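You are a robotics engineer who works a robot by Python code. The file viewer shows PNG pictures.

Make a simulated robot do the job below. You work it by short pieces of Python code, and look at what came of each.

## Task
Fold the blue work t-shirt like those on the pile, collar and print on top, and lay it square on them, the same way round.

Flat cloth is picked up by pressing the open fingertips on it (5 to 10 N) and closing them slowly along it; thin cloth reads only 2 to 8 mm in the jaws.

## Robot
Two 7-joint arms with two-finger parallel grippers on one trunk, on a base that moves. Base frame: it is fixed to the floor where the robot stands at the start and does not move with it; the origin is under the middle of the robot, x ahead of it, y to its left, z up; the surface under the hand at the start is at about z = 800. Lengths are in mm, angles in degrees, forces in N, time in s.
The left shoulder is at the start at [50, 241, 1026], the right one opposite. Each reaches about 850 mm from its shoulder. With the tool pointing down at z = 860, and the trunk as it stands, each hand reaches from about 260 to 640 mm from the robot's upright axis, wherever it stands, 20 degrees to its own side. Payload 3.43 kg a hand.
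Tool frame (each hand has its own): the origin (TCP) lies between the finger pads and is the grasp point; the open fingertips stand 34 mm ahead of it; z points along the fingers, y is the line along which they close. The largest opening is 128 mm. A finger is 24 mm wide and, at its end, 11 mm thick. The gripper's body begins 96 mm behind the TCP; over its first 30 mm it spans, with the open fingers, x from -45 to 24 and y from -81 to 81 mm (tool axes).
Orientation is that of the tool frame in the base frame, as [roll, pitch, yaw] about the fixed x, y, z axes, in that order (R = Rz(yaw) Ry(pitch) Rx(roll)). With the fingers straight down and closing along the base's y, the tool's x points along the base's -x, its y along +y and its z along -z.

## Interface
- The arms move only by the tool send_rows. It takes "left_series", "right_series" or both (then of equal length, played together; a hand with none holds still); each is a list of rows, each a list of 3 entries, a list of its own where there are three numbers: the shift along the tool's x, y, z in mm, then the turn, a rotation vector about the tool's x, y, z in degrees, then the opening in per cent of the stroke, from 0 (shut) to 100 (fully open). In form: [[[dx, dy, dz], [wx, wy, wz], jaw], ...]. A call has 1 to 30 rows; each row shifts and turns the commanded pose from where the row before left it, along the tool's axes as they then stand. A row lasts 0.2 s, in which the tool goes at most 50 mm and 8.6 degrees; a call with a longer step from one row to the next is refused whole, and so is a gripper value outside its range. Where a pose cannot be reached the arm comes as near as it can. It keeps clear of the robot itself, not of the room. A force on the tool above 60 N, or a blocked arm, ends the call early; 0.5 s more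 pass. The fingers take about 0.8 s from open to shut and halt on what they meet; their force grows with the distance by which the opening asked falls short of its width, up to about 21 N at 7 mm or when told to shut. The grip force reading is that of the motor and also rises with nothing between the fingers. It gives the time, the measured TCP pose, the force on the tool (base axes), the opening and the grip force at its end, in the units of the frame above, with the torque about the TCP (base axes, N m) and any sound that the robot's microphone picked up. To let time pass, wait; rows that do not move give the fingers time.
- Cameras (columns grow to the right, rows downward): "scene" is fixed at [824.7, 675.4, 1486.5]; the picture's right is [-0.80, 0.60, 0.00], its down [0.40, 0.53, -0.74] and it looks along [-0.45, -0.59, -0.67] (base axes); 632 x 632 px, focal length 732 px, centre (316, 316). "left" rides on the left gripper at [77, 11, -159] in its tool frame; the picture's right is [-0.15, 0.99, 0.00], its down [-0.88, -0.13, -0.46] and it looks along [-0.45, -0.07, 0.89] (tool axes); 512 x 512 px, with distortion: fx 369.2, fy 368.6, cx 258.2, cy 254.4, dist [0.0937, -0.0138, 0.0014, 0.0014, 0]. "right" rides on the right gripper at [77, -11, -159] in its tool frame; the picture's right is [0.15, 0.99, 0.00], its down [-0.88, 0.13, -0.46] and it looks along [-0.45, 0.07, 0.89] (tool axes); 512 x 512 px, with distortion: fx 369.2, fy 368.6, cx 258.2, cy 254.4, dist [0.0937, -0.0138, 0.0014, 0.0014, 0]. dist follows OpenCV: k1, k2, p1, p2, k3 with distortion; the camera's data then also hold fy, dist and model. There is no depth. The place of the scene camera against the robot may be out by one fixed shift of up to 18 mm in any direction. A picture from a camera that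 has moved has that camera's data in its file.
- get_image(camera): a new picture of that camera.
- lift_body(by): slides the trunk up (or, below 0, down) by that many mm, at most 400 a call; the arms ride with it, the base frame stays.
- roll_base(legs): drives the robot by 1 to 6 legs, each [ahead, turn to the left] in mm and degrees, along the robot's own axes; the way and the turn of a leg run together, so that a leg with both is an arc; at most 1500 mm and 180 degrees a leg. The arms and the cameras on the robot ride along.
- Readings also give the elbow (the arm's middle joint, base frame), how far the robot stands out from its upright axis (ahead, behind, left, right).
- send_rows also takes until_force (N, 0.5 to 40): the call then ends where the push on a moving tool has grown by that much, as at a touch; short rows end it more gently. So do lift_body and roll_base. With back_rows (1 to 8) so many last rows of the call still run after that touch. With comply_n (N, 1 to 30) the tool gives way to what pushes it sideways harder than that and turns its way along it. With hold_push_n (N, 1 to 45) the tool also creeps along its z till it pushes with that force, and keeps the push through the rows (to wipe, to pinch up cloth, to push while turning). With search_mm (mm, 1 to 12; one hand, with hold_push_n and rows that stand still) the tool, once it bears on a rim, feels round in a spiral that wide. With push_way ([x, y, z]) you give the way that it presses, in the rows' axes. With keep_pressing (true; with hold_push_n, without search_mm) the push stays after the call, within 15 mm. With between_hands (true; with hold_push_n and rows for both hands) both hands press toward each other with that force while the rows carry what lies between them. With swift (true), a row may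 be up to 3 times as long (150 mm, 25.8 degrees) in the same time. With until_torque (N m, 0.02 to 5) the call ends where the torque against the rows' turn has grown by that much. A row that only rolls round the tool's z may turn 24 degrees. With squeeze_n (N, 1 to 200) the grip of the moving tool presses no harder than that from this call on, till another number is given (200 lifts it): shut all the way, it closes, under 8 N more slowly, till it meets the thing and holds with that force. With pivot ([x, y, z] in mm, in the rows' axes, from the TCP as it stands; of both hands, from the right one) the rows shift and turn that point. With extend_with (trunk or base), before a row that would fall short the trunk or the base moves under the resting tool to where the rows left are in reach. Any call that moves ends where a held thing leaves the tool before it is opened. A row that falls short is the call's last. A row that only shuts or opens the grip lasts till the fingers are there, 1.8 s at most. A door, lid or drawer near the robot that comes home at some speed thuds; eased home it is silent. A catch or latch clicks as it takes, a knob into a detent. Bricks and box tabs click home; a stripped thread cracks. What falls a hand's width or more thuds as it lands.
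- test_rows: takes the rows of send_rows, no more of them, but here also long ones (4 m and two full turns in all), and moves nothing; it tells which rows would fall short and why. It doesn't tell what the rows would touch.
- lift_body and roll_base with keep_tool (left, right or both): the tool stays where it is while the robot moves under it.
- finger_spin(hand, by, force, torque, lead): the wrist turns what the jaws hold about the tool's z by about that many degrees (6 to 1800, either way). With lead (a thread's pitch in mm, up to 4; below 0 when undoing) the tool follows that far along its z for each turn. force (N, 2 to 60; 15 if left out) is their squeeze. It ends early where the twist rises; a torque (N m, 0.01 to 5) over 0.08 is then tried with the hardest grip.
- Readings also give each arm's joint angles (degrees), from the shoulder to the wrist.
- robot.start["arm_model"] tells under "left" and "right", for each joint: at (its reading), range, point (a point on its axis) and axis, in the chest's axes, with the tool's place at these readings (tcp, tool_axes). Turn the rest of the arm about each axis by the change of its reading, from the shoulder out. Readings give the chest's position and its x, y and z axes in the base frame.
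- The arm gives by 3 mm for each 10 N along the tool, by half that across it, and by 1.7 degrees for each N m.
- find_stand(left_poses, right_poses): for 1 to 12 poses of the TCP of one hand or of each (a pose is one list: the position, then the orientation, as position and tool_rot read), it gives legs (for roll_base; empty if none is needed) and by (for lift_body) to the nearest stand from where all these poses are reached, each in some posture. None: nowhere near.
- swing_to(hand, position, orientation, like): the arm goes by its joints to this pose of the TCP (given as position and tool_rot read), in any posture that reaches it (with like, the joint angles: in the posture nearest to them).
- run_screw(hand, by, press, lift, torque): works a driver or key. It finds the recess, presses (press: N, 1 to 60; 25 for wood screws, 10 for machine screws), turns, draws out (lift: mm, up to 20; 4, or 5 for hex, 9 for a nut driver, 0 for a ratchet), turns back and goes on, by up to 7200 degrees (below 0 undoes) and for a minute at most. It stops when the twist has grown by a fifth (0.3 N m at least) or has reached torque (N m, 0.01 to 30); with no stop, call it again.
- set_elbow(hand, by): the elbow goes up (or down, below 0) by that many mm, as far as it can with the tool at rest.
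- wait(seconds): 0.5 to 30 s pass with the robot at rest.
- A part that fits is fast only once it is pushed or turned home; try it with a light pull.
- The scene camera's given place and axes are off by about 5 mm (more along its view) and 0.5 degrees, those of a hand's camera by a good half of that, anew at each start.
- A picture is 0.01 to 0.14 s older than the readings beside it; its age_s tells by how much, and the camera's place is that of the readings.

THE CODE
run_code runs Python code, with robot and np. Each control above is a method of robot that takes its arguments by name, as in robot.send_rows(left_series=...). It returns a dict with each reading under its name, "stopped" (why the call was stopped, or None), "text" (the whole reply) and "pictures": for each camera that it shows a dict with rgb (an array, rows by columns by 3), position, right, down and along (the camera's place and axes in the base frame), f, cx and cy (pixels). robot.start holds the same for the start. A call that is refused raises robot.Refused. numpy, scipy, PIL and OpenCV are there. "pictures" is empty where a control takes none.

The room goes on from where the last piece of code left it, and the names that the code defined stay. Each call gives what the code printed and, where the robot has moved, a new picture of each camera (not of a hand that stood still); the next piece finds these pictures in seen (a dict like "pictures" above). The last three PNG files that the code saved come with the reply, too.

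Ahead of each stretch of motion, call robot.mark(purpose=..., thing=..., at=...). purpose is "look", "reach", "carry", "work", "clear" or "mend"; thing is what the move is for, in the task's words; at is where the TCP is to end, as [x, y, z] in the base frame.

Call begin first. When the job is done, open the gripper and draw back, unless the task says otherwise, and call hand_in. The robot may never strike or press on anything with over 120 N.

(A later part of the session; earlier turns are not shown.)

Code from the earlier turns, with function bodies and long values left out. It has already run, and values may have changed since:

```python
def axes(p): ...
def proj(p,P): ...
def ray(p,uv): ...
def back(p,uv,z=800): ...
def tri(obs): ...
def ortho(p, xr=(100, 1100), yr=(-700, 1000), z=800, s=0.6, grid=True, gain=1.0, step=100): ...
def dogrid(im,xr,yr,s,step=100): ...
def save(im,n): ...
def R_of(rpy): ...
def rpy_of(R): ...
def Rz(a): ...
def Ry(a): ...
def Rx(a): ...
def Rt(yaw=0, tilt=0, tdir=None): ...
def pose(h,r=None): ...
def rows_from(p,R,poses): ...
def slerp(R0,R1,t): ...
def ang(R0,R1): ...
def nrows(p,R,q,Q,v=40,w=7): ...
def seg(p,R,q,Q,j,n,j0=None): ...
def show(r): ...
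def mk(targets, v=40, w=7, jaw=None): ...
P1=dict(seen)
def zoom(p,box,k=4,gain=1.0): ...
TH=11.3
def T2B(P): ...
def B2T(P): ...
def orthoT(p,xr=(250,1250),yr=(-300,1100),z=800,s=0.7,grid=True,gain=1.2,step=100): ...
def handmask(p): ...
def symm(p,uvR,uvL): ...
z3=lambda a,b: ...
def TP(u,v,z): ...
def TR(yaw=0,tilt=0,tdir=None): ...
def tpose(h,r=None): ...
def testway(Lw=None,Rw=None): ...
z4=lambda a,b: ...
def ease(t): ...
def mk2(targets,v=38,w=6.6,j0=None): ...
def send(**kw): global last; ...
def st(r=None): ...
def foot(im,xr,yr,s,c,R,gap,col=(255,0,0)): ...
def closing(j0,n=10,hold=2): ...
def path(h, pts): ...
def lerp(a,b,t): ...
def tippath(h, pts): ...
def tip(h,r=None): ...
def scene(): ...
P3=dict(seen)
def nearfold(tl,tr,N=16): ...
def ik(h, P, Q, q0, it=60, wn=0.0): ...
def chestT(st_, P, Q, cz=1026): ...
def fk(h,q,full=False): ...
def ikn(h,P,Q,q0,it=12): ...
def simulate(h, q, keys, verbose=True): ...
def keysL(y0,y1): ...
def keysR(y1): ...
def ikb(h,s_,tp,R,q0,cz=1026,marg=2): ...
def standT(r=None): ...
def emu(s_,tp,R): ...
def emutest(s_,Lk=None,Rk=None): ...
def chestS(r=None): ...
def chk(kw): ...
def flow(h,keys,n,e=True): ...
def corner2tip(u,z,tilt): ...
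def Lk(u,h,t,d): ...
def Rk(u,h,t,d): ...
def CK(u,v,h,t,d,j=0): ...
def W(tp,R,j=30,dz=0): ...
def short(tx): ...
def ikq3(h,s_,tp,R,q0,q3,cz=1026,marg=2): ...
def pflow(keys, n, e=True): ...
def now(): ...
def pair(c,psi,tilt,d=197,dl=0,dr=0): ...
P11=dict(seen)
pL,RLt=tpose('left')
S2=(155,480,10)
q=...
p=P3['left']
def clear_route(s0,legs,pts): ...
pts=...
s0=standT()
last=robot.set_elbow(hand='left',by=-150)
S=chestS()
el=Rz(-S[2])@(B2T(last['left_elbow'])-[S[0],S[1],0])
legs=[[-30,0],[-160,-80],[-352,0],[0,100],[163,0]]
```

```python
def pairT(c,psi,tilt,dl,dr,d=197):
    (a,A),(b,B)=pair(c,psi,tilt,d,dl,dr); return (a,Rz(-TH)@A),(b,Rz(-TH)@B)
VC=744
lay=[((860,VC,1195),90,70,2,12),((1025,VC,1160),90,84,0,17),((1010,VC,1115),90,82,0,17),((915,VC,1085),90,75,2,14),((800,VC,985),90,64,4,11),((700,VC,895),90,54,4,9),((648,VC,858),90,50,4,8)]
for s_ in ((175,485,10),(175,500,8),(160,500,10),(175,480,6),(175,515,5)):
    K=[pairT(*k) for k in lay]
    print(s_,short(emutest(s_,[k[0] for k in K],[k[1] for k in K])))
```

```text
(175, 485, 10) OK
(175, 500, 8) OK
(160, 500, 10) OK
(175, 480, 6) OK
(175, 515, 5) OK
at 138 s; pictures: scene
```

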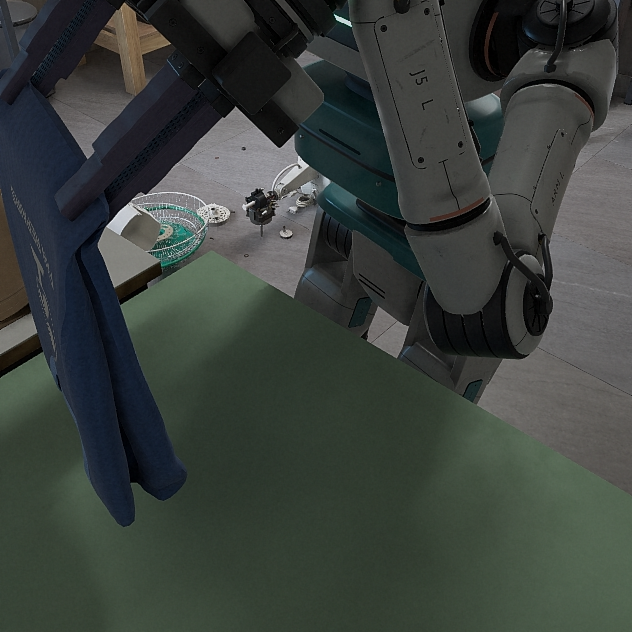

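```python
robot.mark(purpose="carry",thing="the blue work t-shirt (to the pile)",at=TP(620,842,880).tolist())
last=robot.roll_base(legs=[[-30,0],[-160,-80],[-358,0],[0,100]]); st(); print(standT(),now())
```

```text
t 148.3 stopped None base [-82.3, 427.9, 23.9] chest z 1197.1
  left [ 480.5  780.3 1221.8] z [ 0.79 -0.02 -0.62] y [-0.62 -0.04 -0.79] F [-2.  -2.5 -0.5] gap 8.0 gf 16.7 q [63.8, 27.6, -12.8, 116.5, 45.3, -113.9, 115.0] elb [ 219.  879. 1092.]
  right [ 492.5  575.8 1219. ] z [ 0.74  0.14 -0.65] y [0.66 0.02 0.75] F [ 0.8 -0.6  1.8] gap 7.6 gf 13.0 q [136.0, 7.2, -104.0, 99.0, -95.4, 77.8, 9.9] elb [ 324.  245. 1417.]
(np.float64(3.14076872298706), np.float64(435.7313800632549), 12.599999999999998) (array([ 512.47343528,  680.08322162, 1198.77614609]), np.float64(93.0183866521387), np.float64(199.21461285923203))
at 148 s; pictures: scene, right, left
```

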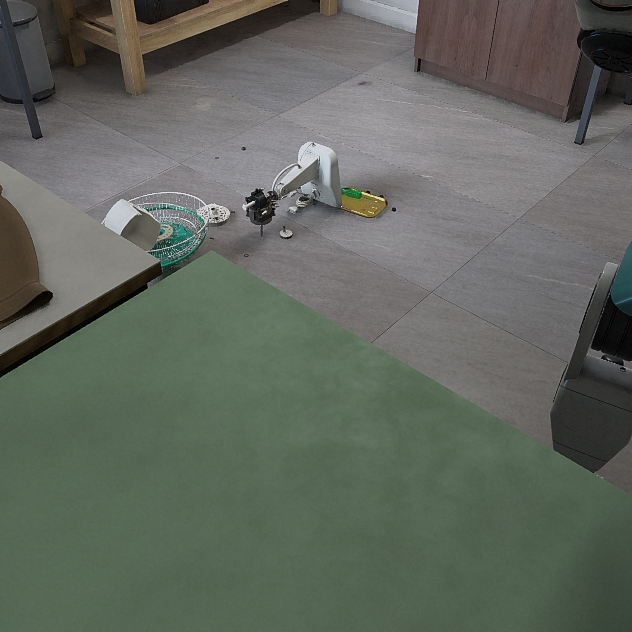

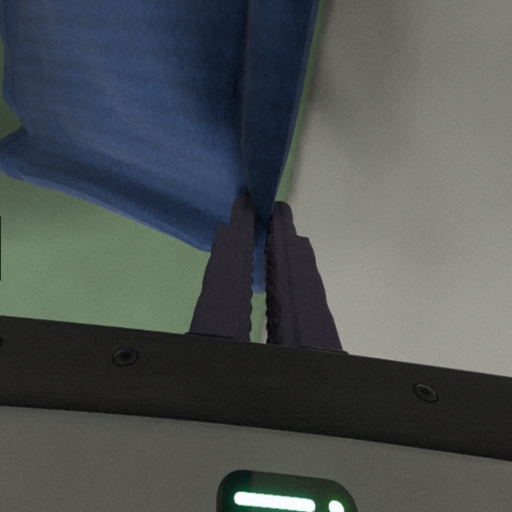

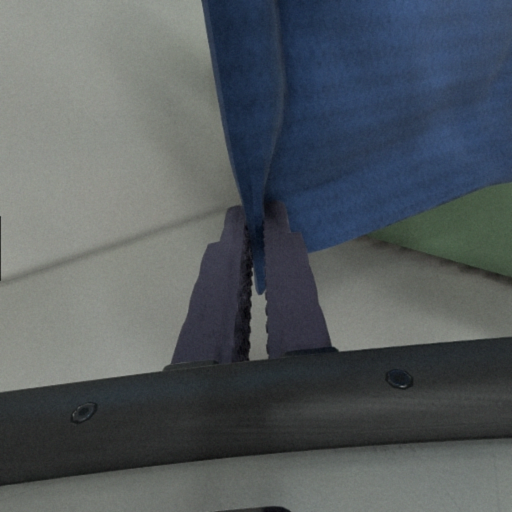

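```python
P12=dict(seen)
save(zoom(P12['left'],(312,150,512,330),4,1.8),'a.png')
save(zoom(P12['right'],(200,0,400,350),2.5,1.8),'b.png')
print('left edge',B2T(back(P12['left'],[[372,237],[440,257],[511,277]],800)).round(0).tolist())
print('back edge',B2T(back(P12['right'],[[323,10],[300,130],[285,190],[267,300]],800)).round(0).tolist())
print('first look: left edge',B2T(back(P1['left'],[[293,305],[350,268],[511,163]],800)).round(0).tolist(),'back',B2T(back(P1['left'],[[293,305],[200,275],[30,222]],800)).round(0).tolist())
print('wall corner line',[B2T(tri([(P12['left'],px),(P1['left'],q)])[0]).round(0).tolist() for px,q in ()])
```

```text
left edge [[726.0, 989.0, 800.0], [604.0, 990.0, 800.0], [511.0, 990.0, 800.0]]
back edge [[1129.0, 878.0, 800.0], [1134.0, 642.0, 800.0], [1121.0, 499.0, 800.0], [1137.0, 190.0, 800.0]]
first look: left edge [[1125.0, 989.0, 800.0], [903.0, 995.0, 800.0], [507.0, 998.0, 800.0]] back [[1125.0, 989.0, 800.0], [1131.0, 680.0, 800.0], [1139.0, 301.0, 800.0]]
wall corner line []
at 148 s; pictures: a.png, b.png
```

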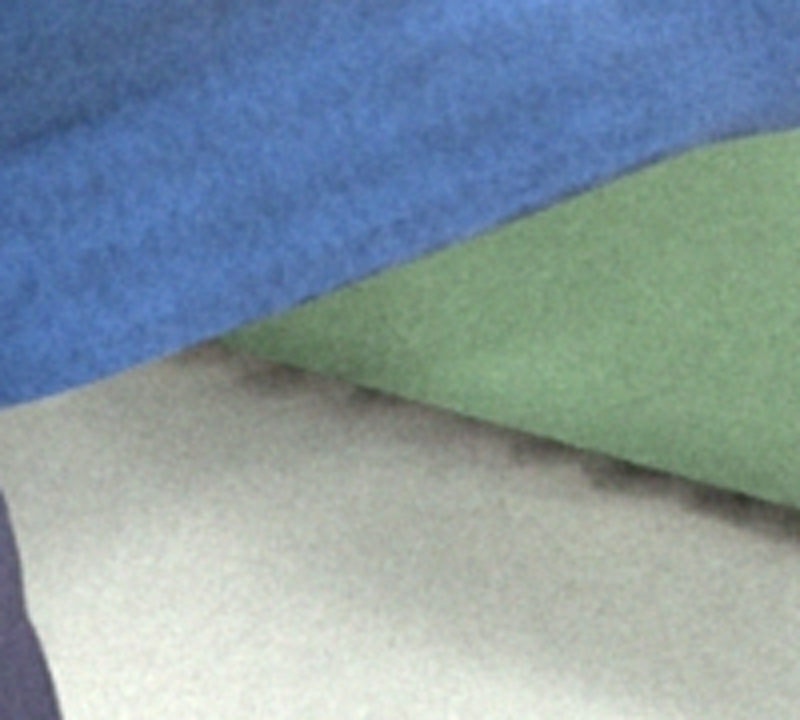

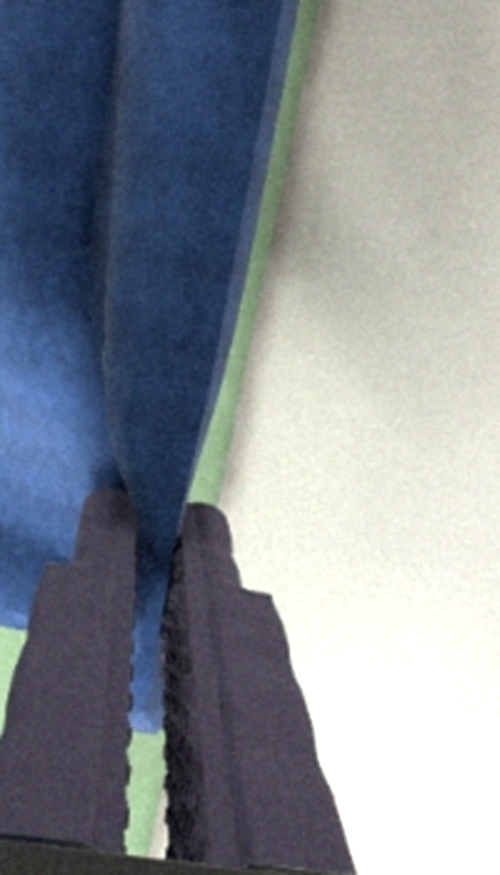

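```python
VC=740
lay=[((860,VC,1195),90,70,2,12),((1025,VC,1160),90,84,0,17),((1010,VC,1115),90,82,0,17),((915,VC,1085),90,75,2,14),((800,VC,985),90,64,4,11),((700,VC,895),90,54,4,9),((648,VC,858),90,50,4,8)]
K=[pairT(*k) for k in lay]
res={}
for s_ in ((176,472,10),(176,468,8.6),(166,470,10)):
    res[s_]=short(emutest(s_,[k[0] for k in K],[k[1] for k in K])); print(s_,res[s_])
if res[(176,472,10)]=='OK':
    last=robot.roll_base(legs=[[176,-2.6]]); st(); print(standT(),now())
```

```text
(176, 472, 10) OK
(176, 468, 8.6) OK
(166, 470, 10) OK
t 151.3 stopped None base [79.3, 497.6, 21.9] chest z 1197.0
  left [ 664.3  794.  1221.5] z [ 0.78 -0.06 -0.62] y [-0.62 -0.01 -0.79] F [-1.2 -2.1  0.2] gap 8.0 gf 17.3 q [63.8, 27.6, -12.8, 116.5, 45.3, -113.9, 115.0] elb [ 407.  904. 1092.]
  right [ 667.2  589.4 1218.8] z [ 0.75  0.11 -0.65] y [ 0.66 -0.01  0.75] F [1.3 0.9 2.3] gap 7.6 gf 13.5 q [136.1, 7.2, -104.0, 99.1, -95.4, 77.8, 9.9] elb [ 485.  266. 1417.]
(np.float64(175.26554379782323), np.float64(472.415324854363), 10.599999999999998) (array([ 691.79634104,  692.63825699, 1198.52614609]), np.float64(90.4987744008038), np.float64(199.02386809941868))
at 152 s; pictures: scene, right, left
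```

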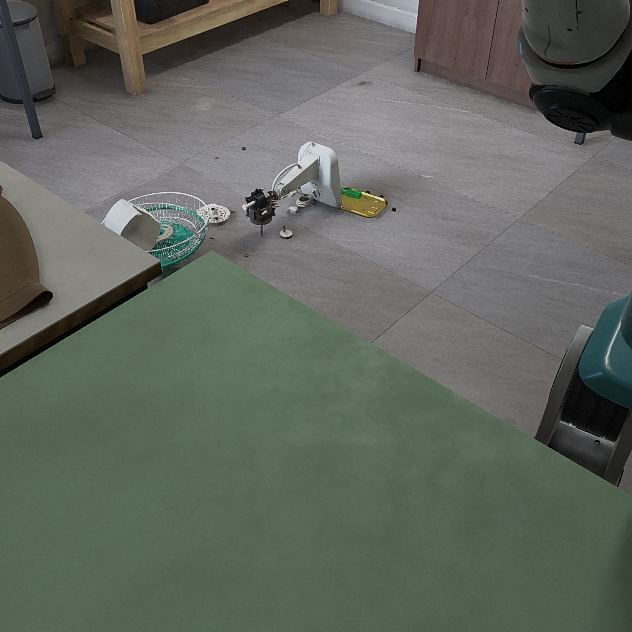

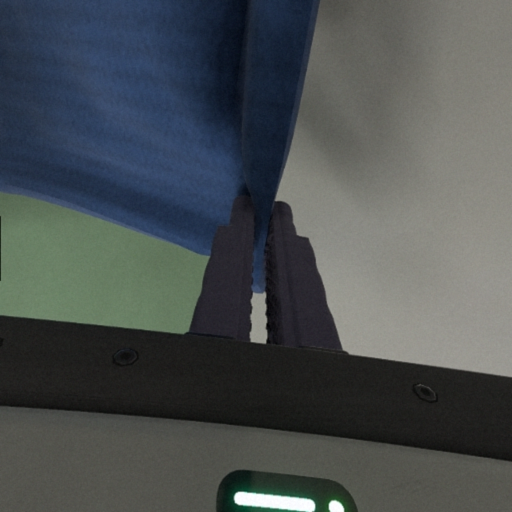

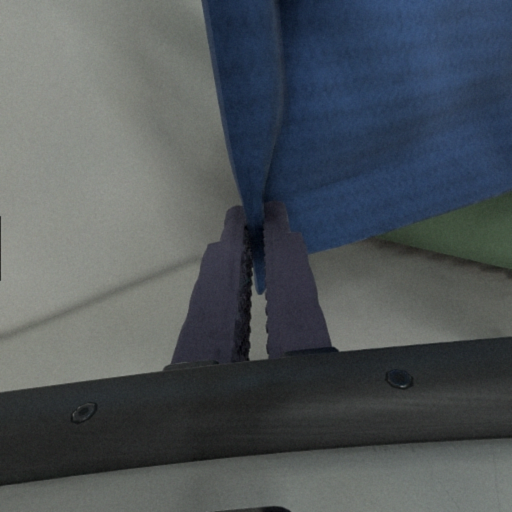

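```python
c0,ps0,d0=now()
def pair(c,psi,tilt,d=198,dl=0,dr=0):
    e=np.array([np.cos(np.radians(psi)),np.sin(np.radians(psi)),0]); c=np.asarray(c,float)
    return (c+e*d/2,TR(psi,tilt,psi-90)@Ry(dl)),(c-e*d/2,TR(psi-180,tilt,psi-90)@Ry(dr))
kwC=pflow([(c0,ps0,50,0,4,6),((860,722,1200),90,68,1,2,11),((1005,744,1188),90,81,1,0,16),((1024,746,1150),90,83,0.45,0,17)],26)
if chk(kwC):
    send(**kwC); print(now())
```

```text
left_series 26 max step 24.4 2.2
right_series 26 max step 24.5 2.3
every row is in reach
t 160.6 stopped None base [79.8, 497.8, 21.9] chest z 1196.1
  left [ 990.   844.3 1154.1] z [ 0.99  0.   -0.12] y [-0.12 -0.   -0.99] F [-2.7 -3.1  0.2] gap 7.9 gf 17.0 q [71.4, 10.3, -25.4, 38.9, 35.1, -23.1, 83.7] elb [ 464.  820. 1116.]
  right [ 991.2  636.9 1154. ] z [ 0.95  0.29 -0.12] y [0.12 0.   0.99] F [2.6 0.2 2.8] gap 7.5 gf 13.5 q [98.6, -8.9, -124.5, 33.7, -151.7, 29.6, 13.6] elb [ 552.  364. 1230.]
(array([1023.63588507,  745.62471694, 1150.05495051]), np.float64(89.91343843388967), np.float64(197.508575165516))
at 161 s; pictures: scene, right, left
```

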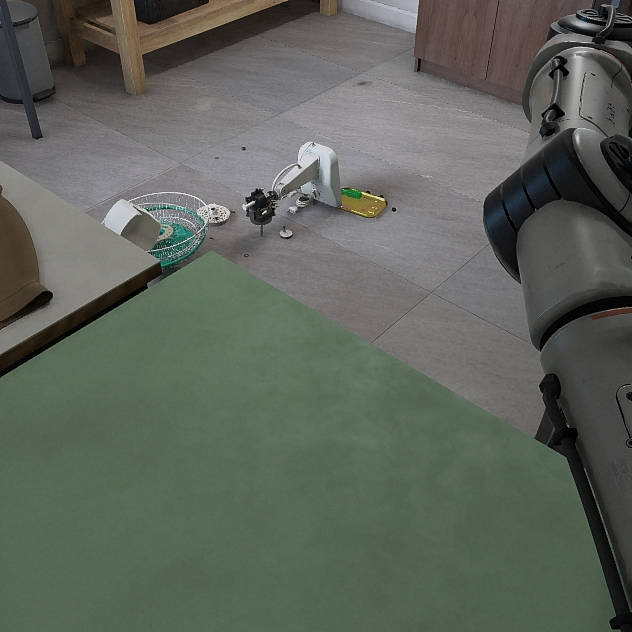

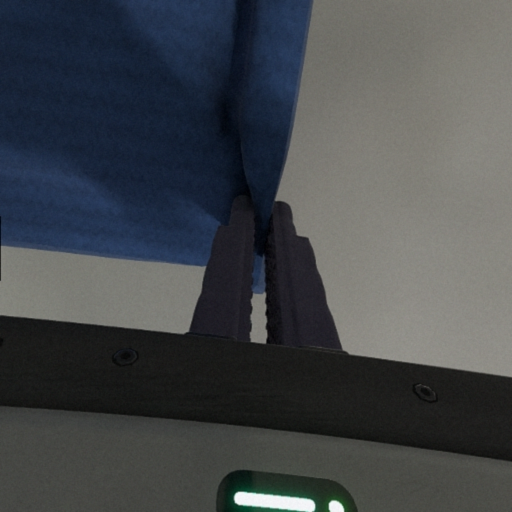

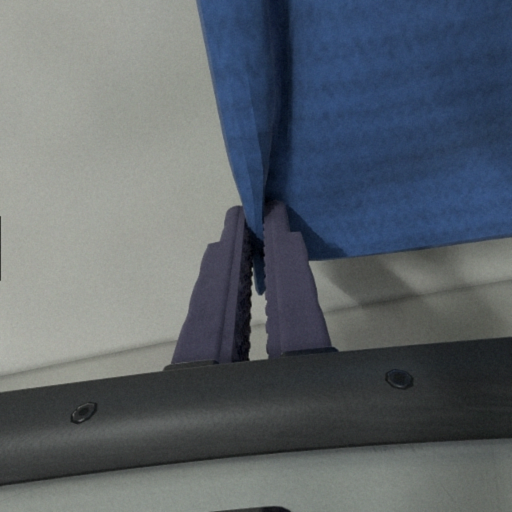

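```python
c0,ps0,d0=now()
kwD=pflow([(c0,ps0,83,0,0,17),((1019,746,1114),90,82,0.6,0,17),((990,746,1097),90,80,0.5,0,16),((900,745,1070),90.5,73,1.2,2,13)],16)
if chk(kwD):
    send(**kwD); print(now())
    S=chestS(); q=np.array(last['left_joint angles']); pL,RLt=tpose('left')
    for q3 in (-20,-10,0,10,20):
        q,e,el=ikq3('left',S,tip('left'),RLt,q,q3,1196); print(q3,round(e),q.round(0).astype(int).tolist(),el.round(0))
```

```text
left_series 16 max step 15.8 1.1
right_series 16 max step 15.9 1.2
every row is in reach
t 164.8 stopped None base [79.8, 497.8, 21.9] chest z 1196.8
  left [ 866.1  846.2 1080.8] z [ 0.96 -0.02 -0.29] y [-0.29 -0.   -0.96] F [-1.4 -2.2 -1.2] gap 8.0 gf 16.7 q [46.0, 23.7, -20.0, 83.8, 27.9, -47.9, 97.8] elb [ 375.  876. 1011.]
  right [ 868.9  638.3 1081. ] z [ 0.93  0.23 -0.29] y [0.29 0.01 0.96] F [1.5 1.1 2. ] gap 7.6 gf 12.9 q [105.5, -1.3, -122.8, 73.5, -149.6, 56.6, 23.6] elb [ 558.  324. 1269.]
(array([ 899.5700834 ,  745.79576828, 1071.08164853]), np.float64(90.55651612472151), np.float64(199.1945889807436))
-20 0 [46, 24, -20, 84, 28, -48, 98] [ 375.  876. 1011.]
-10 0 [44, 16, -10, 84, 25, -52, 88] [384. 841. 994.]
0 0 [43, 7, 0, 84, 22, -55, 78] [394. 801. 985.]
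10 0 [44, -1, 10, 84, 17, -58, 68] [406. 759. 986.]
20 0 [46, -9, 20, 84, 13, -61, 58] [418. 719. 997.]
at 165 s; pictures: scene, right, left
```

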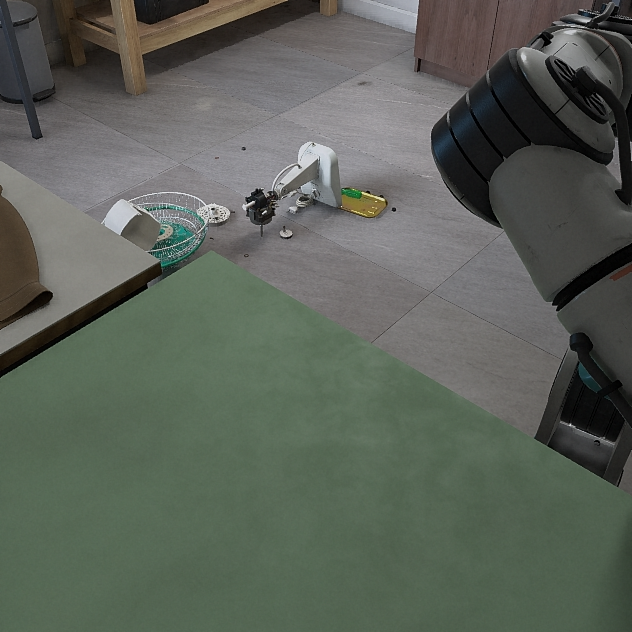

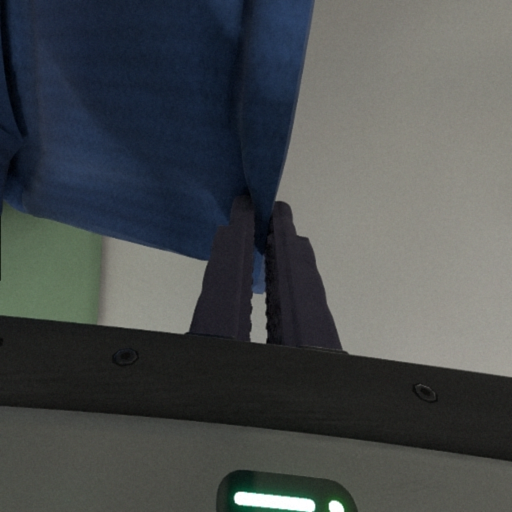

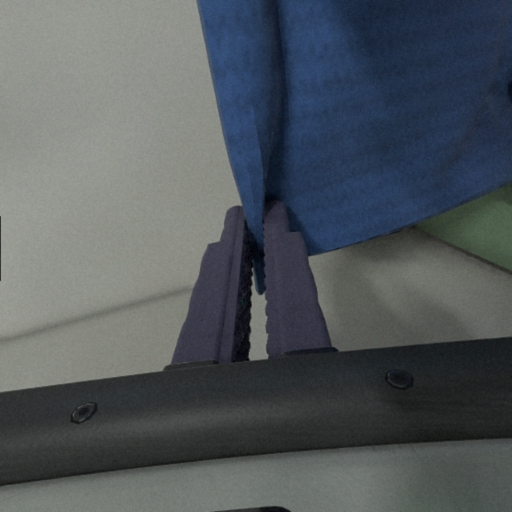

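```python
P13=dict(seen)
print(robot.get_image(camera='left')['text'][:200])
save(np.rot90(zoom(P13['right'],(0,0,200,320),3,2.2),1).copy(),'a.png')
save(np.rot90(zoom(P13['left'],(312,0,512,320),3,2.2),-1).copy(),'b.png')
if last['left_joint angles'][2]<-10:
    last=robot.set_elbow(hand='left',by=-30); st(); print(now())
```

```text
taken
t 166.4 stopped None base [79.8, 497.8, 21.9] chest z 1197.3
  left [ 866.5  845.9 1081.2] z [ 0.96 -0.03 -0.29] y [-0.29  0.   -0.96] F [-1.4 -3.3 -0.6] gap 8.0 gf 17.0 q [43.2, 9.6, -2.4, 83.6, 23.0, -54.4, 80.2] elb [392. 811. 988.]
  right [ 869.4  638.1 1081.3] z [ 0.93  0.23 -0.28] y [0.29 0.01 0.96] F [1.1 1.3 3.3] gap 7.6 gf 12.9 q [106.2, -1.8, -123.9, 73.5, -149.0, 56.2, 24.4] elb [ 557.  326. 1273.]
(array([ 899.97954527,  745.47571251, 1071.431674  ]), np.float64(90.60241449575629), np.float64(198.94714709001747))
at 167 s; pictures: scene, a.png, b.png
```

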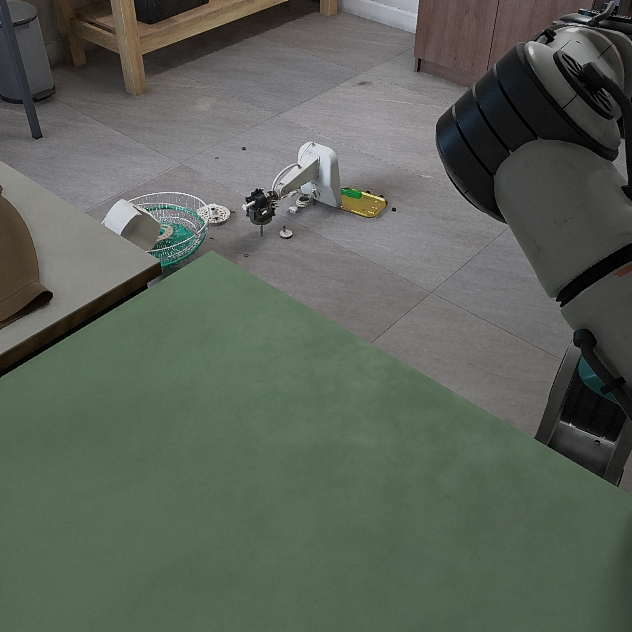

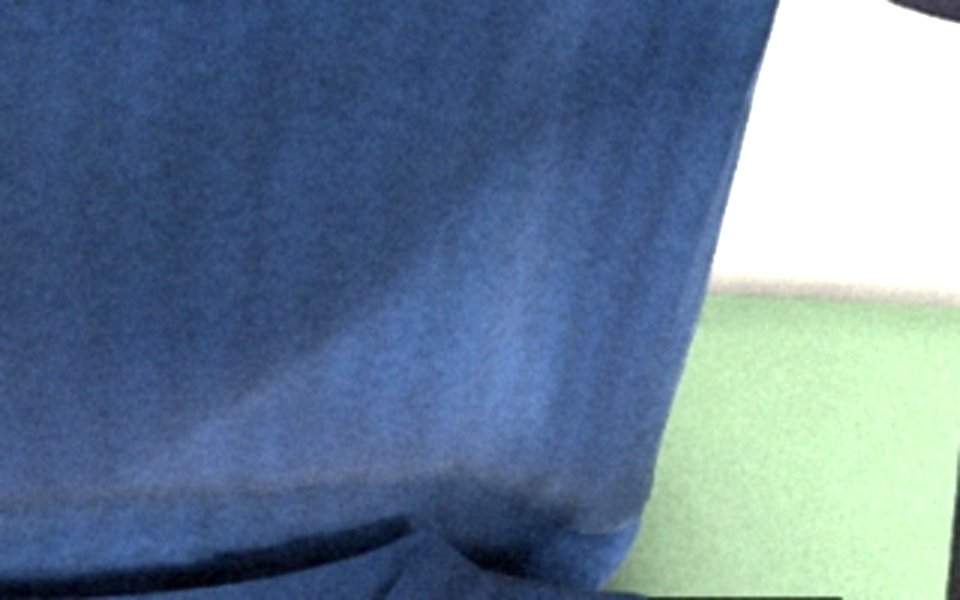

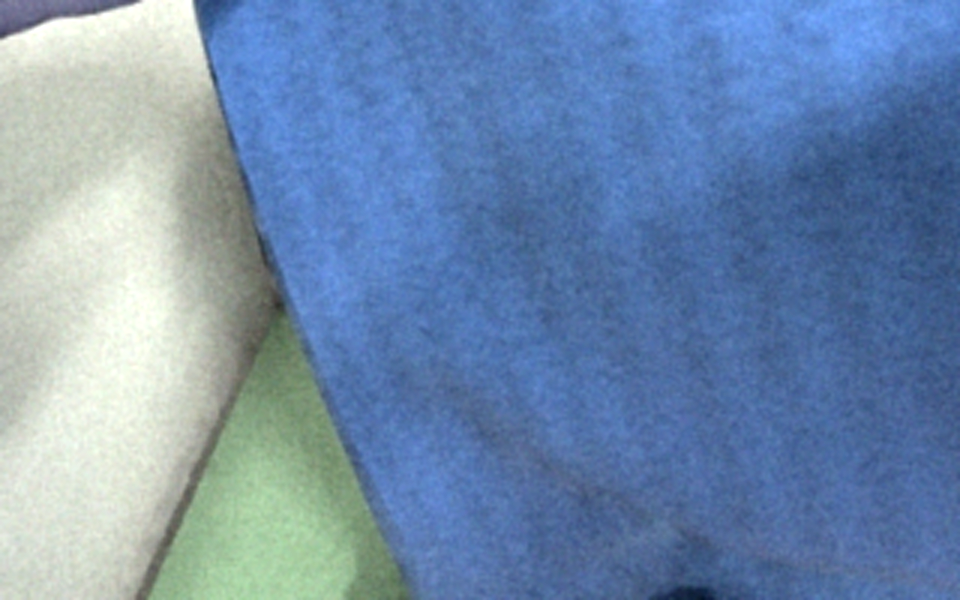

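```python
c0,ps0,d0=now()
kwE=pflow([(c0,ps0,73,0,2,13),((805,744,992),91,63,1,3,11),((715,742,915),91.5,52,1,4,9)],18)
if chk(kwE):
    send(**kwE); print(now())
    Pn={c:robot.get_image(camera=c)['pictures'][c] for c in ('left','right')}
    save(orthoT(Pn['left'],(540,1000),(680,1000),835,2,gain=1.8,step=50),'a.png')
    save(orthoT(Pn['right'],(540,1000),(480,800),835,2,gain=1.8,step=50),'b.png')
```

```text
left_series 18 max step 19.3 1.8
right_series 18 max step 19.2 1.8
every row is in reach
t 171.0 stopped None base [79.8, 497.8, 21.9] chest z 1196.9
  left [685.2 842.9 935.6] z [ 0.79 -0.05 -0.62] y [-0.62 -0.01 -0.79] F [-1.4 -0.3  0.7] gap 7.9 gf 16.2 q [13.7, 15.6, 3.9, 114.1, 26.4, -76.5, 84.8] elb [254. 820. 912.]
  right [691.3 638.4 935.8] z [ 0.77  0.18 -0.61] y [0.62 0.01 0.79] F [ 1.1 -0.   3.2] gap 7.6 gf 13.6 q [98.8, -4.8, -120.3, 95.0, -138.5, 73.4, 34.4] elb [ 559.  343. 1234.]
(array([714.75504408, 742.79336373, 914.85429404]), np.float64(91.63161298124547), np.float64(196.72147363482688))
at 171 s; pictures: scene, right, left, a.png, b.png
```

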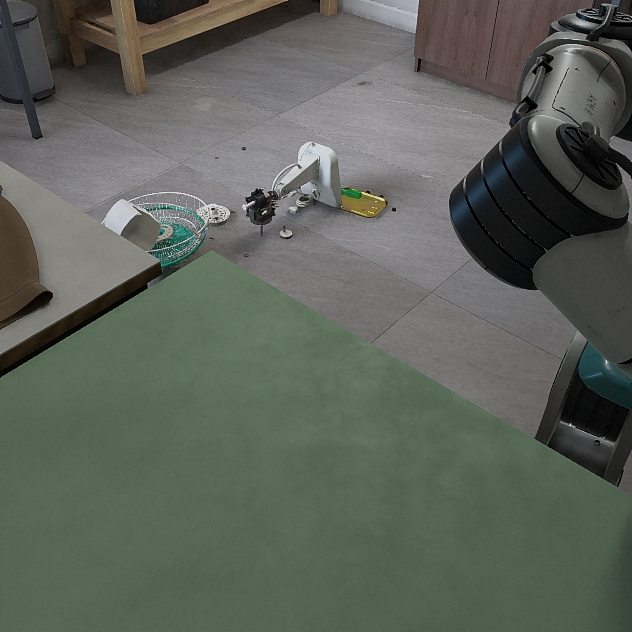

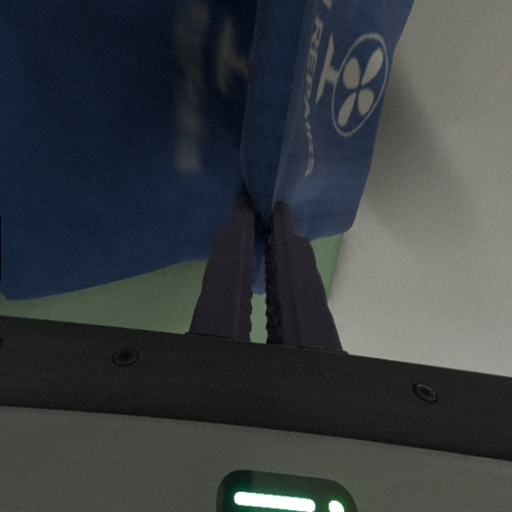

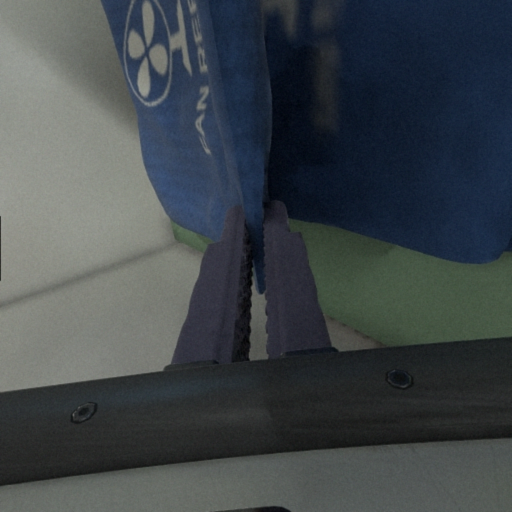

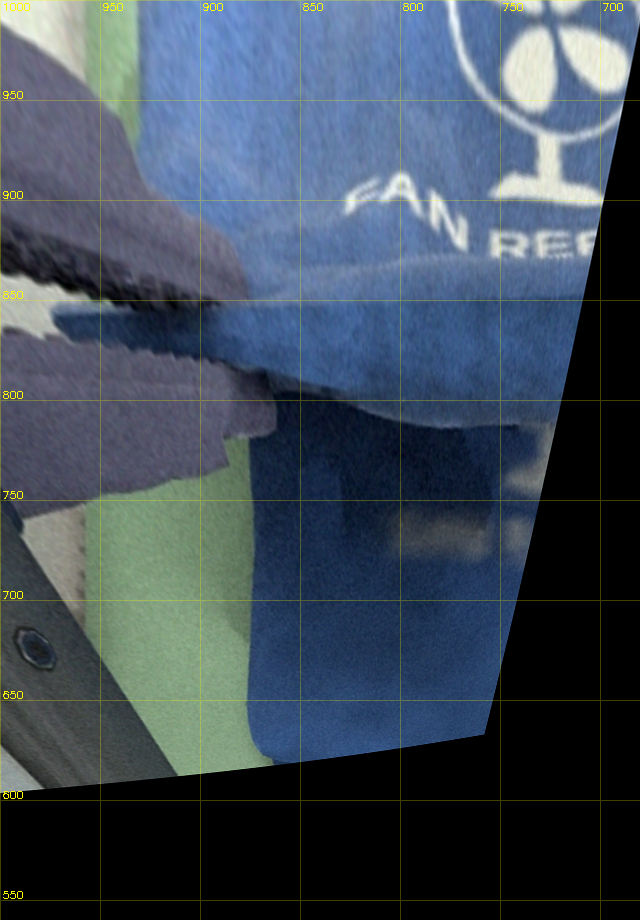

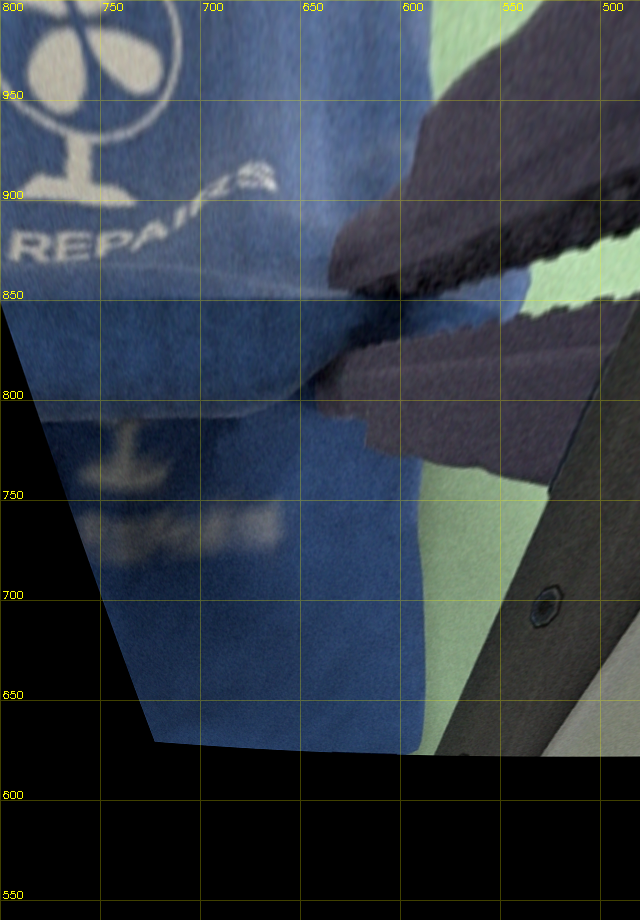

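```python
P14=Pn
save(zoom(P14['left'],(90,0,370,280),3.5,2.2),'a.png')
save(zoom(P14['right'],(150,0,430,280),3.5,2.2),'b.png')
def T(obs):
    X,e=tri(obs); return B2T(X).round(0).tolist(),[x.tolist() for x in e]
print('hub',T([(P14['left'],[146,52]),(P14['right'],[359,87])]))
print('pile near right',T([(P14['right'],[8,298]),(P1['left'],z4(545,190))]))
print('pile near left',T([(P14['left'],[494,261]),(P1['left'],z4(962,490))]))
print('pile text right end',T([(P14['right'],[187,170]),(P1['left'],z4(497,450))]))
print('pile text left end',T([(P14['left'],[327,130]),(P1['left'],z4(718,570))]))
for z in (850,865): print(z,'shoulders',B2T(back(P14['left'],[[175,222],[205,237]],z)).round(0).tolist(),B2T(back(P14['right'],[[347,230],[313,238]],z)).round(0).tolist())
```

```text
hub ([856.0, 740.0, 895.0], [[-0.6, 0.1], [-0.5, 0.0]])
pile near right ([620.0, 597.0, 847.0], [[-3.9, 0.4], [-0.6, 0.9]])
pile near left ([621.0, 863.0, 850.0], [[-6.3, -0.7], [1.0, -1.0]])
pile text right end ([720.0, 663.0, 853.0], [[-0.1, 0.1], [-0.0, 0.1]])
pile text left end ([716.0, 803.0, 854.0], [[-2.7, 1.2], [0.1, -0.8]])
850 shoulders [[991.0, 916.0, 850.0], [914.0, 919.0, 850.0]] [[1020.0, 595.0, 850.0], [925.0, 594.0, 850.0]]
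865 shoulders [[954.0, 904.0, 865.0], [883.0, 907.0, 865.0]] [[982.0, 602.0, 865.0], [894.0, 602.0, 865.0]]
at 171 s; pictures: a.png, b.png
```

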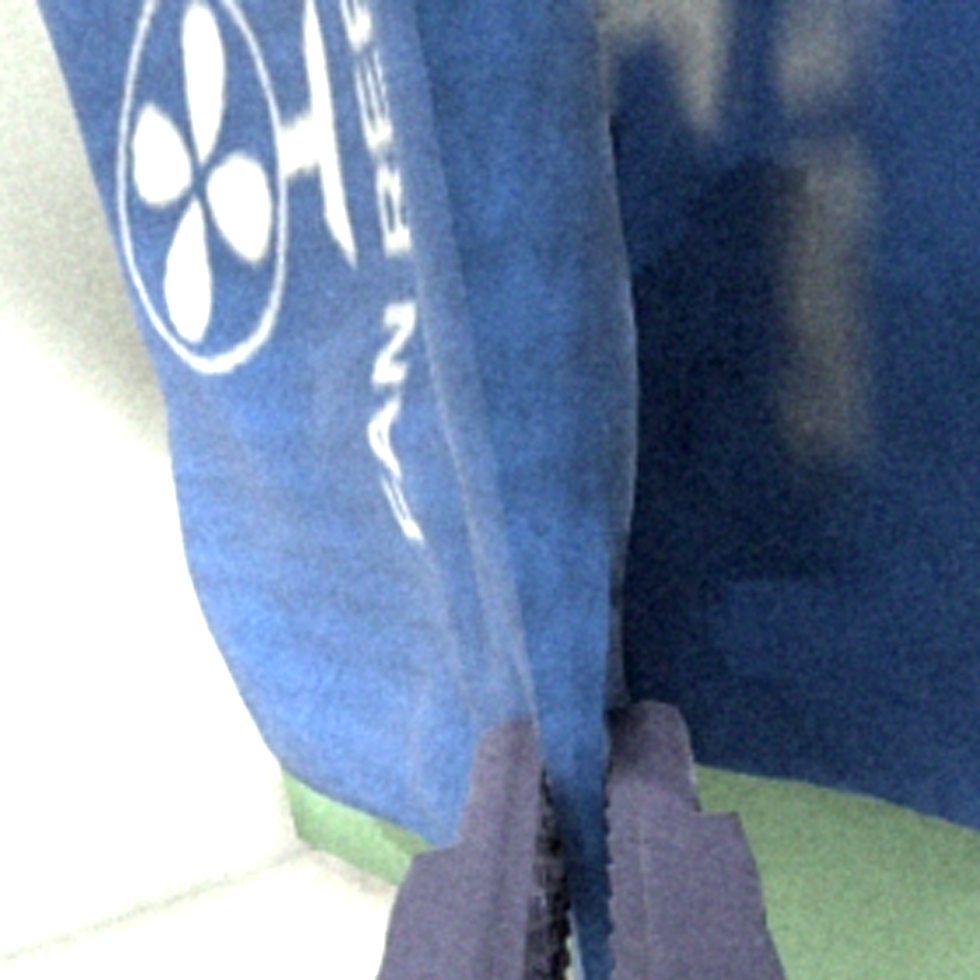

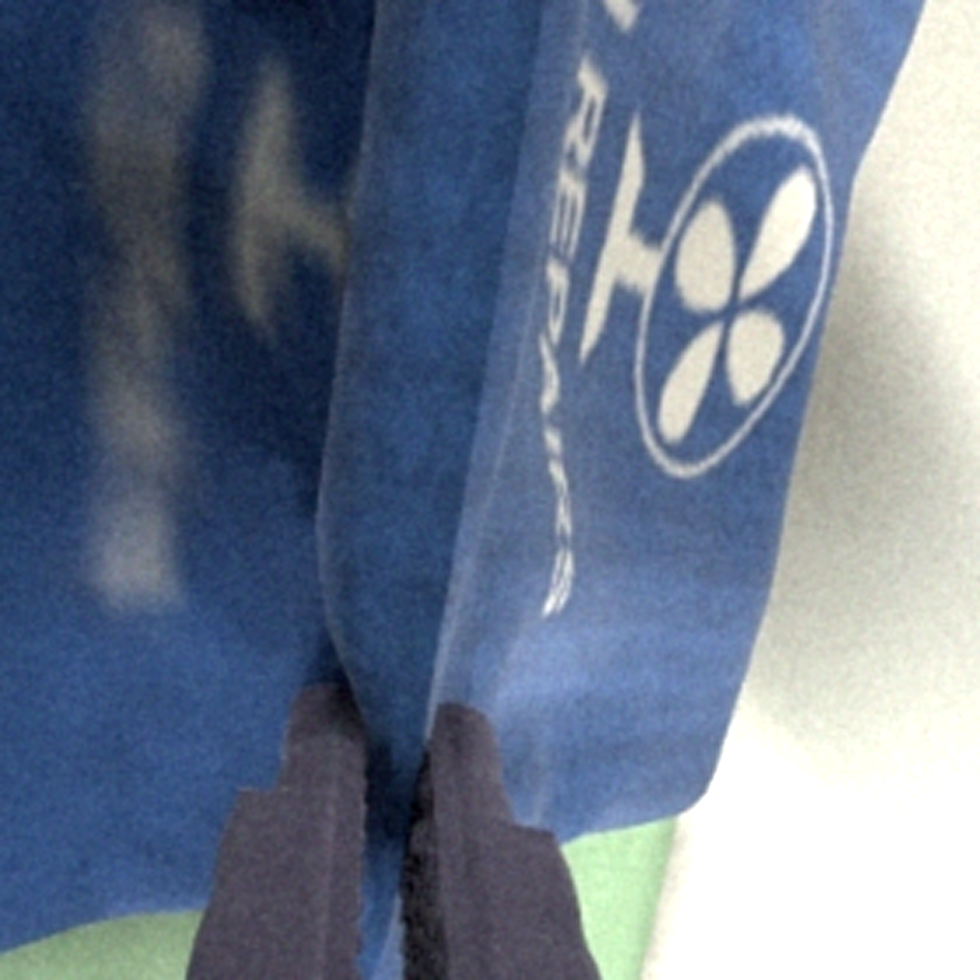

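```python
c0,ps0,d0=now()
kwF=pflow([(c0,ps0,52,0,4,9),((688,732,892),90.8,53,1,4,8),((647,729,871),90.6,54,1.1,4,7)],12)
if chk(kwF):
    send(**kwF); print(now())
    Pn={c:robot.get_image(camera=c)['pictures'][c] for c in ('left','right')}
    save(orthoT(Pn['left'],(540,1040),(660,1000),865,1.8,gain=1.8,step=50),'a.png')
    save(orthoT(Pn['right'],(540,1040),(480,820),865,1.8,gain=1.8,step=50),'b.png')
```

```text
left_series 12 max step 10.2 0.3
right_series 12 max step 10.4 0.5
every row is in reach
t 174.2 stopped None base [79.8, 497.8, 21.9] chest z 1196.0
  left [618.9 829.9 891.8] z [ 0.81 -0.06 -0.58] y [-0.59 -0.01 -0.81] F [-0.4 -2.6  1. ] gap 8.0 gf 16.7 q [-4.5, 15.2, 7.3, 123.9, 28.1, -66.5, 82.0] elb [161. 802. 897.]
  right [620.6 626.  891.2] z [ 0.8   0.13 -0.58] y [ 0.59 -0.    0.81] F [2.1 0.1 4.8] gap 7.7 gf 13.7 q [93.2, -12.0, -124.4, 100.5, -141.9, 86.3, 46.7] elb [ 547.  379. 1201.]
(array([647.18146715, 729.2378607 , 871.69612503]), np.float64(90.43228417273374), np.float64(197.52306914851908))
at 175 s; pictures: scene, right, left, a.png, b.png
```

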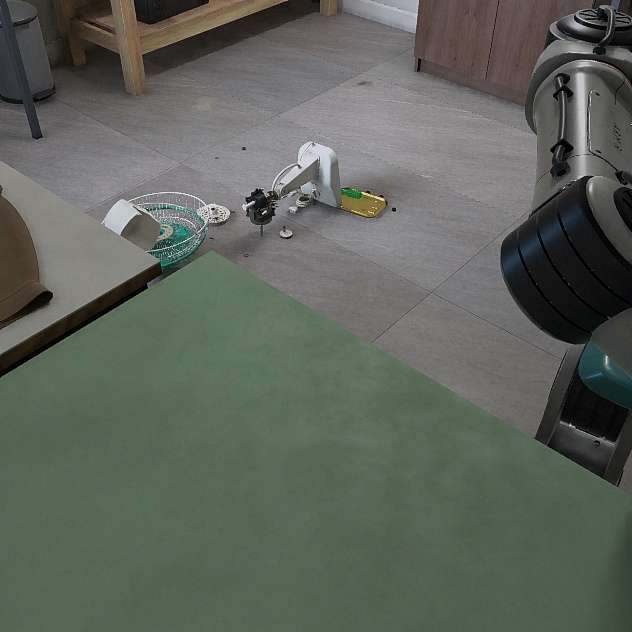

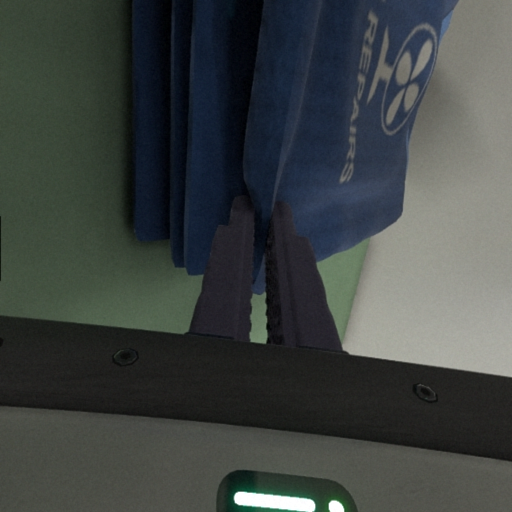

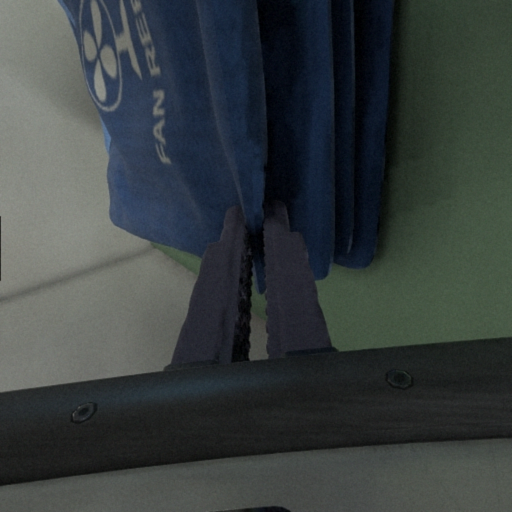

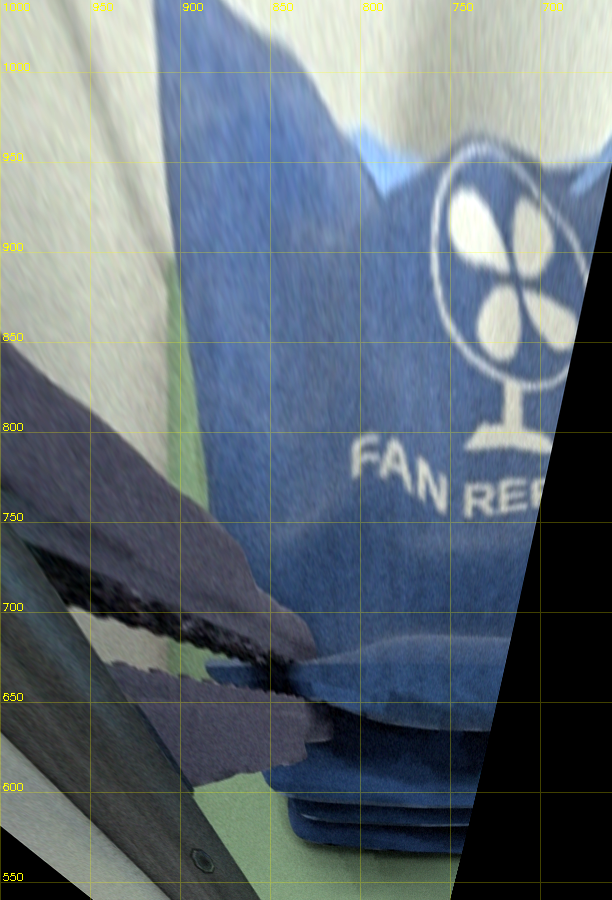

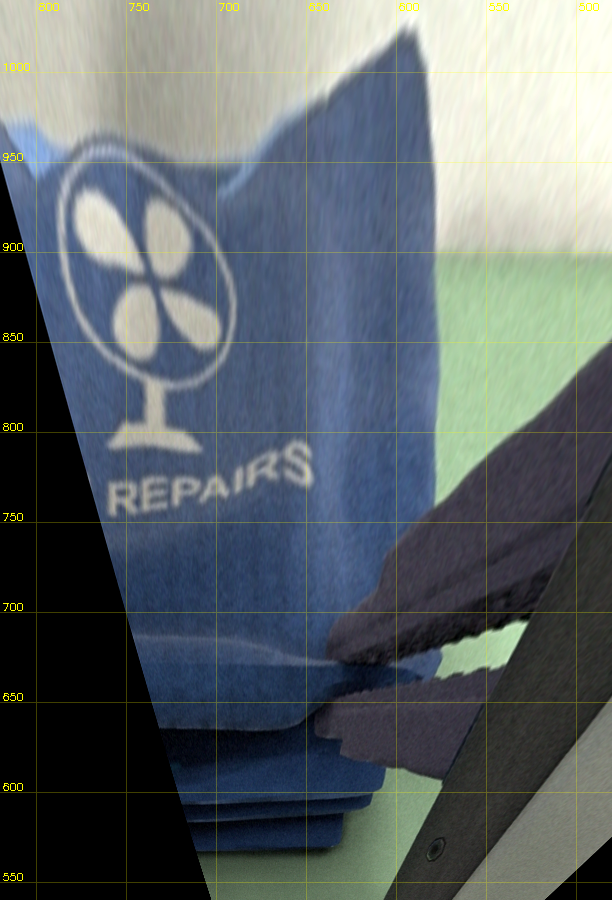

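```python
P15=Pn
save(np.rot90(zoom(P15['left'],(50,0,410,310),3,2.4),-1).copy(),'a.png')
save(np.rot90(zoom(P15['right'],(110,0,470,310),3,2.4),1).copy(),'b.png')
print('hub',T([(P15['left'],[100,52]),(P15['right'],[409,83])]))
print('stand foot',T([(P15['left'],[130,36]),(P15['right'],[380,65])]))
print('pile near right top',T([(P15['right'],[190,274]),(P14['right'],[8,298]),(P1['left'],z4(545,190))]))
print('pile near left top',T([(P15['left'],[326,277]),(P14['left'],[494,261]),(P1['left'],z4(962,490))]))
for z in (840,848): print(z,'near edge',B2T(back(P15['left'],[[331,5],[332,150],[328,272]],z)).round(0).tolist(),B2T(back(P15['right'],[[192,5],[186,150],[187,270]],z)).round(0).tolist())
print('bottom',B2T(back(P15['left'],[[394,5],[385,150],[374,262]],802)).round(0).tolist(),B2T(back(P15['right'],[[131,5],[134,150],[136,237]],802)).round(0).tolist())
print('shoulder L',T([(P15['left'],[111,221]),(P14['left'],[175,222])]))
print('corner in jaws R',B2T(back(P15['right'],[[258,293]],884)).round(0),'L',B2T(back(P15['left'],[[262,293]],884)).round(0))
for z in (865,875,885): print(z,'shoulders',B2T(back(P15['left'],[[111,221],[190,252]],z)).round(0).tolist(),B2T(back(P15['right'],[[402,215],[330,257]],z)).round(0).tolist())
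```

```text
hub ([789.0, 724.0, 892.0], [[-2.3, 0.2], [-2.1, -0.2]])
stand foot ([727.0, 724.0, 890.0], [[-1.9, 0.2], [-1.8, -0.2]])
pile near right top ([620.0, 598.0, 848.0], [[-2.5, 0.4], [-2.2, 1.0], [-0.4, 1.6]])
pile near left top ([621.0, 864.0, 848.0], [[-1.0, 1.0], [-5.7, -0.6], [0.7, -1.3]])
840 near edge [[615.0, 735.0, 840.0], [619.0, 794.0, 840.0], [628.0, 866.0, 840.0]] [[618.0, 725.0, 840.0], [620.0, 664.0, 840.0], [628.0, 595.0, 840.0]]
848 near edge [[608.0, 736.0, 848.0], [611.0, 792.0, 848.0], [619.0, 860.0, 848.0]] [[610.0, 723.0, 848.0], [612.0, 665.0, 848.0], [620.0, 600.0, 848.0]]
bottom [[613.0, 736.0, 802.0], [617.0, 801.0, 802.0], [625.0, 873.0, 802.0]] [[616.0, 725.0, 802.0], [619.0, 658.0, 802.0], [622.0, 606.0, 802.0]]
shoulder L ([831.0, 857.0, 913.0], [[0.3, 7.4], [-0.3, -8.2]])
corner in jaws R [[640. 594. 884.]] L [[635. 864. 884.]]
865 shoulders [[1075.0, 914.0, 865.0], [779.0, 885.0, 865.0]] [[1030.0, 589.0, 865.0], [789.0, 577.0, 865.0]]
875 shoulders [[1023.0, 900.0, 875.0], [752.0, 874.0, 875.0]] [[982.0, 597.0, 875.0], [762.0, 586.0, 875.0]]
885 shoulders [[970.0, 887.0, 885.0], [726.0, 863.0, 885.0]] [[934.0, 605.0, 885.0], [735.0, 595.0, 885.0]]
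at 175 s; pictures: a.png, b.png
```

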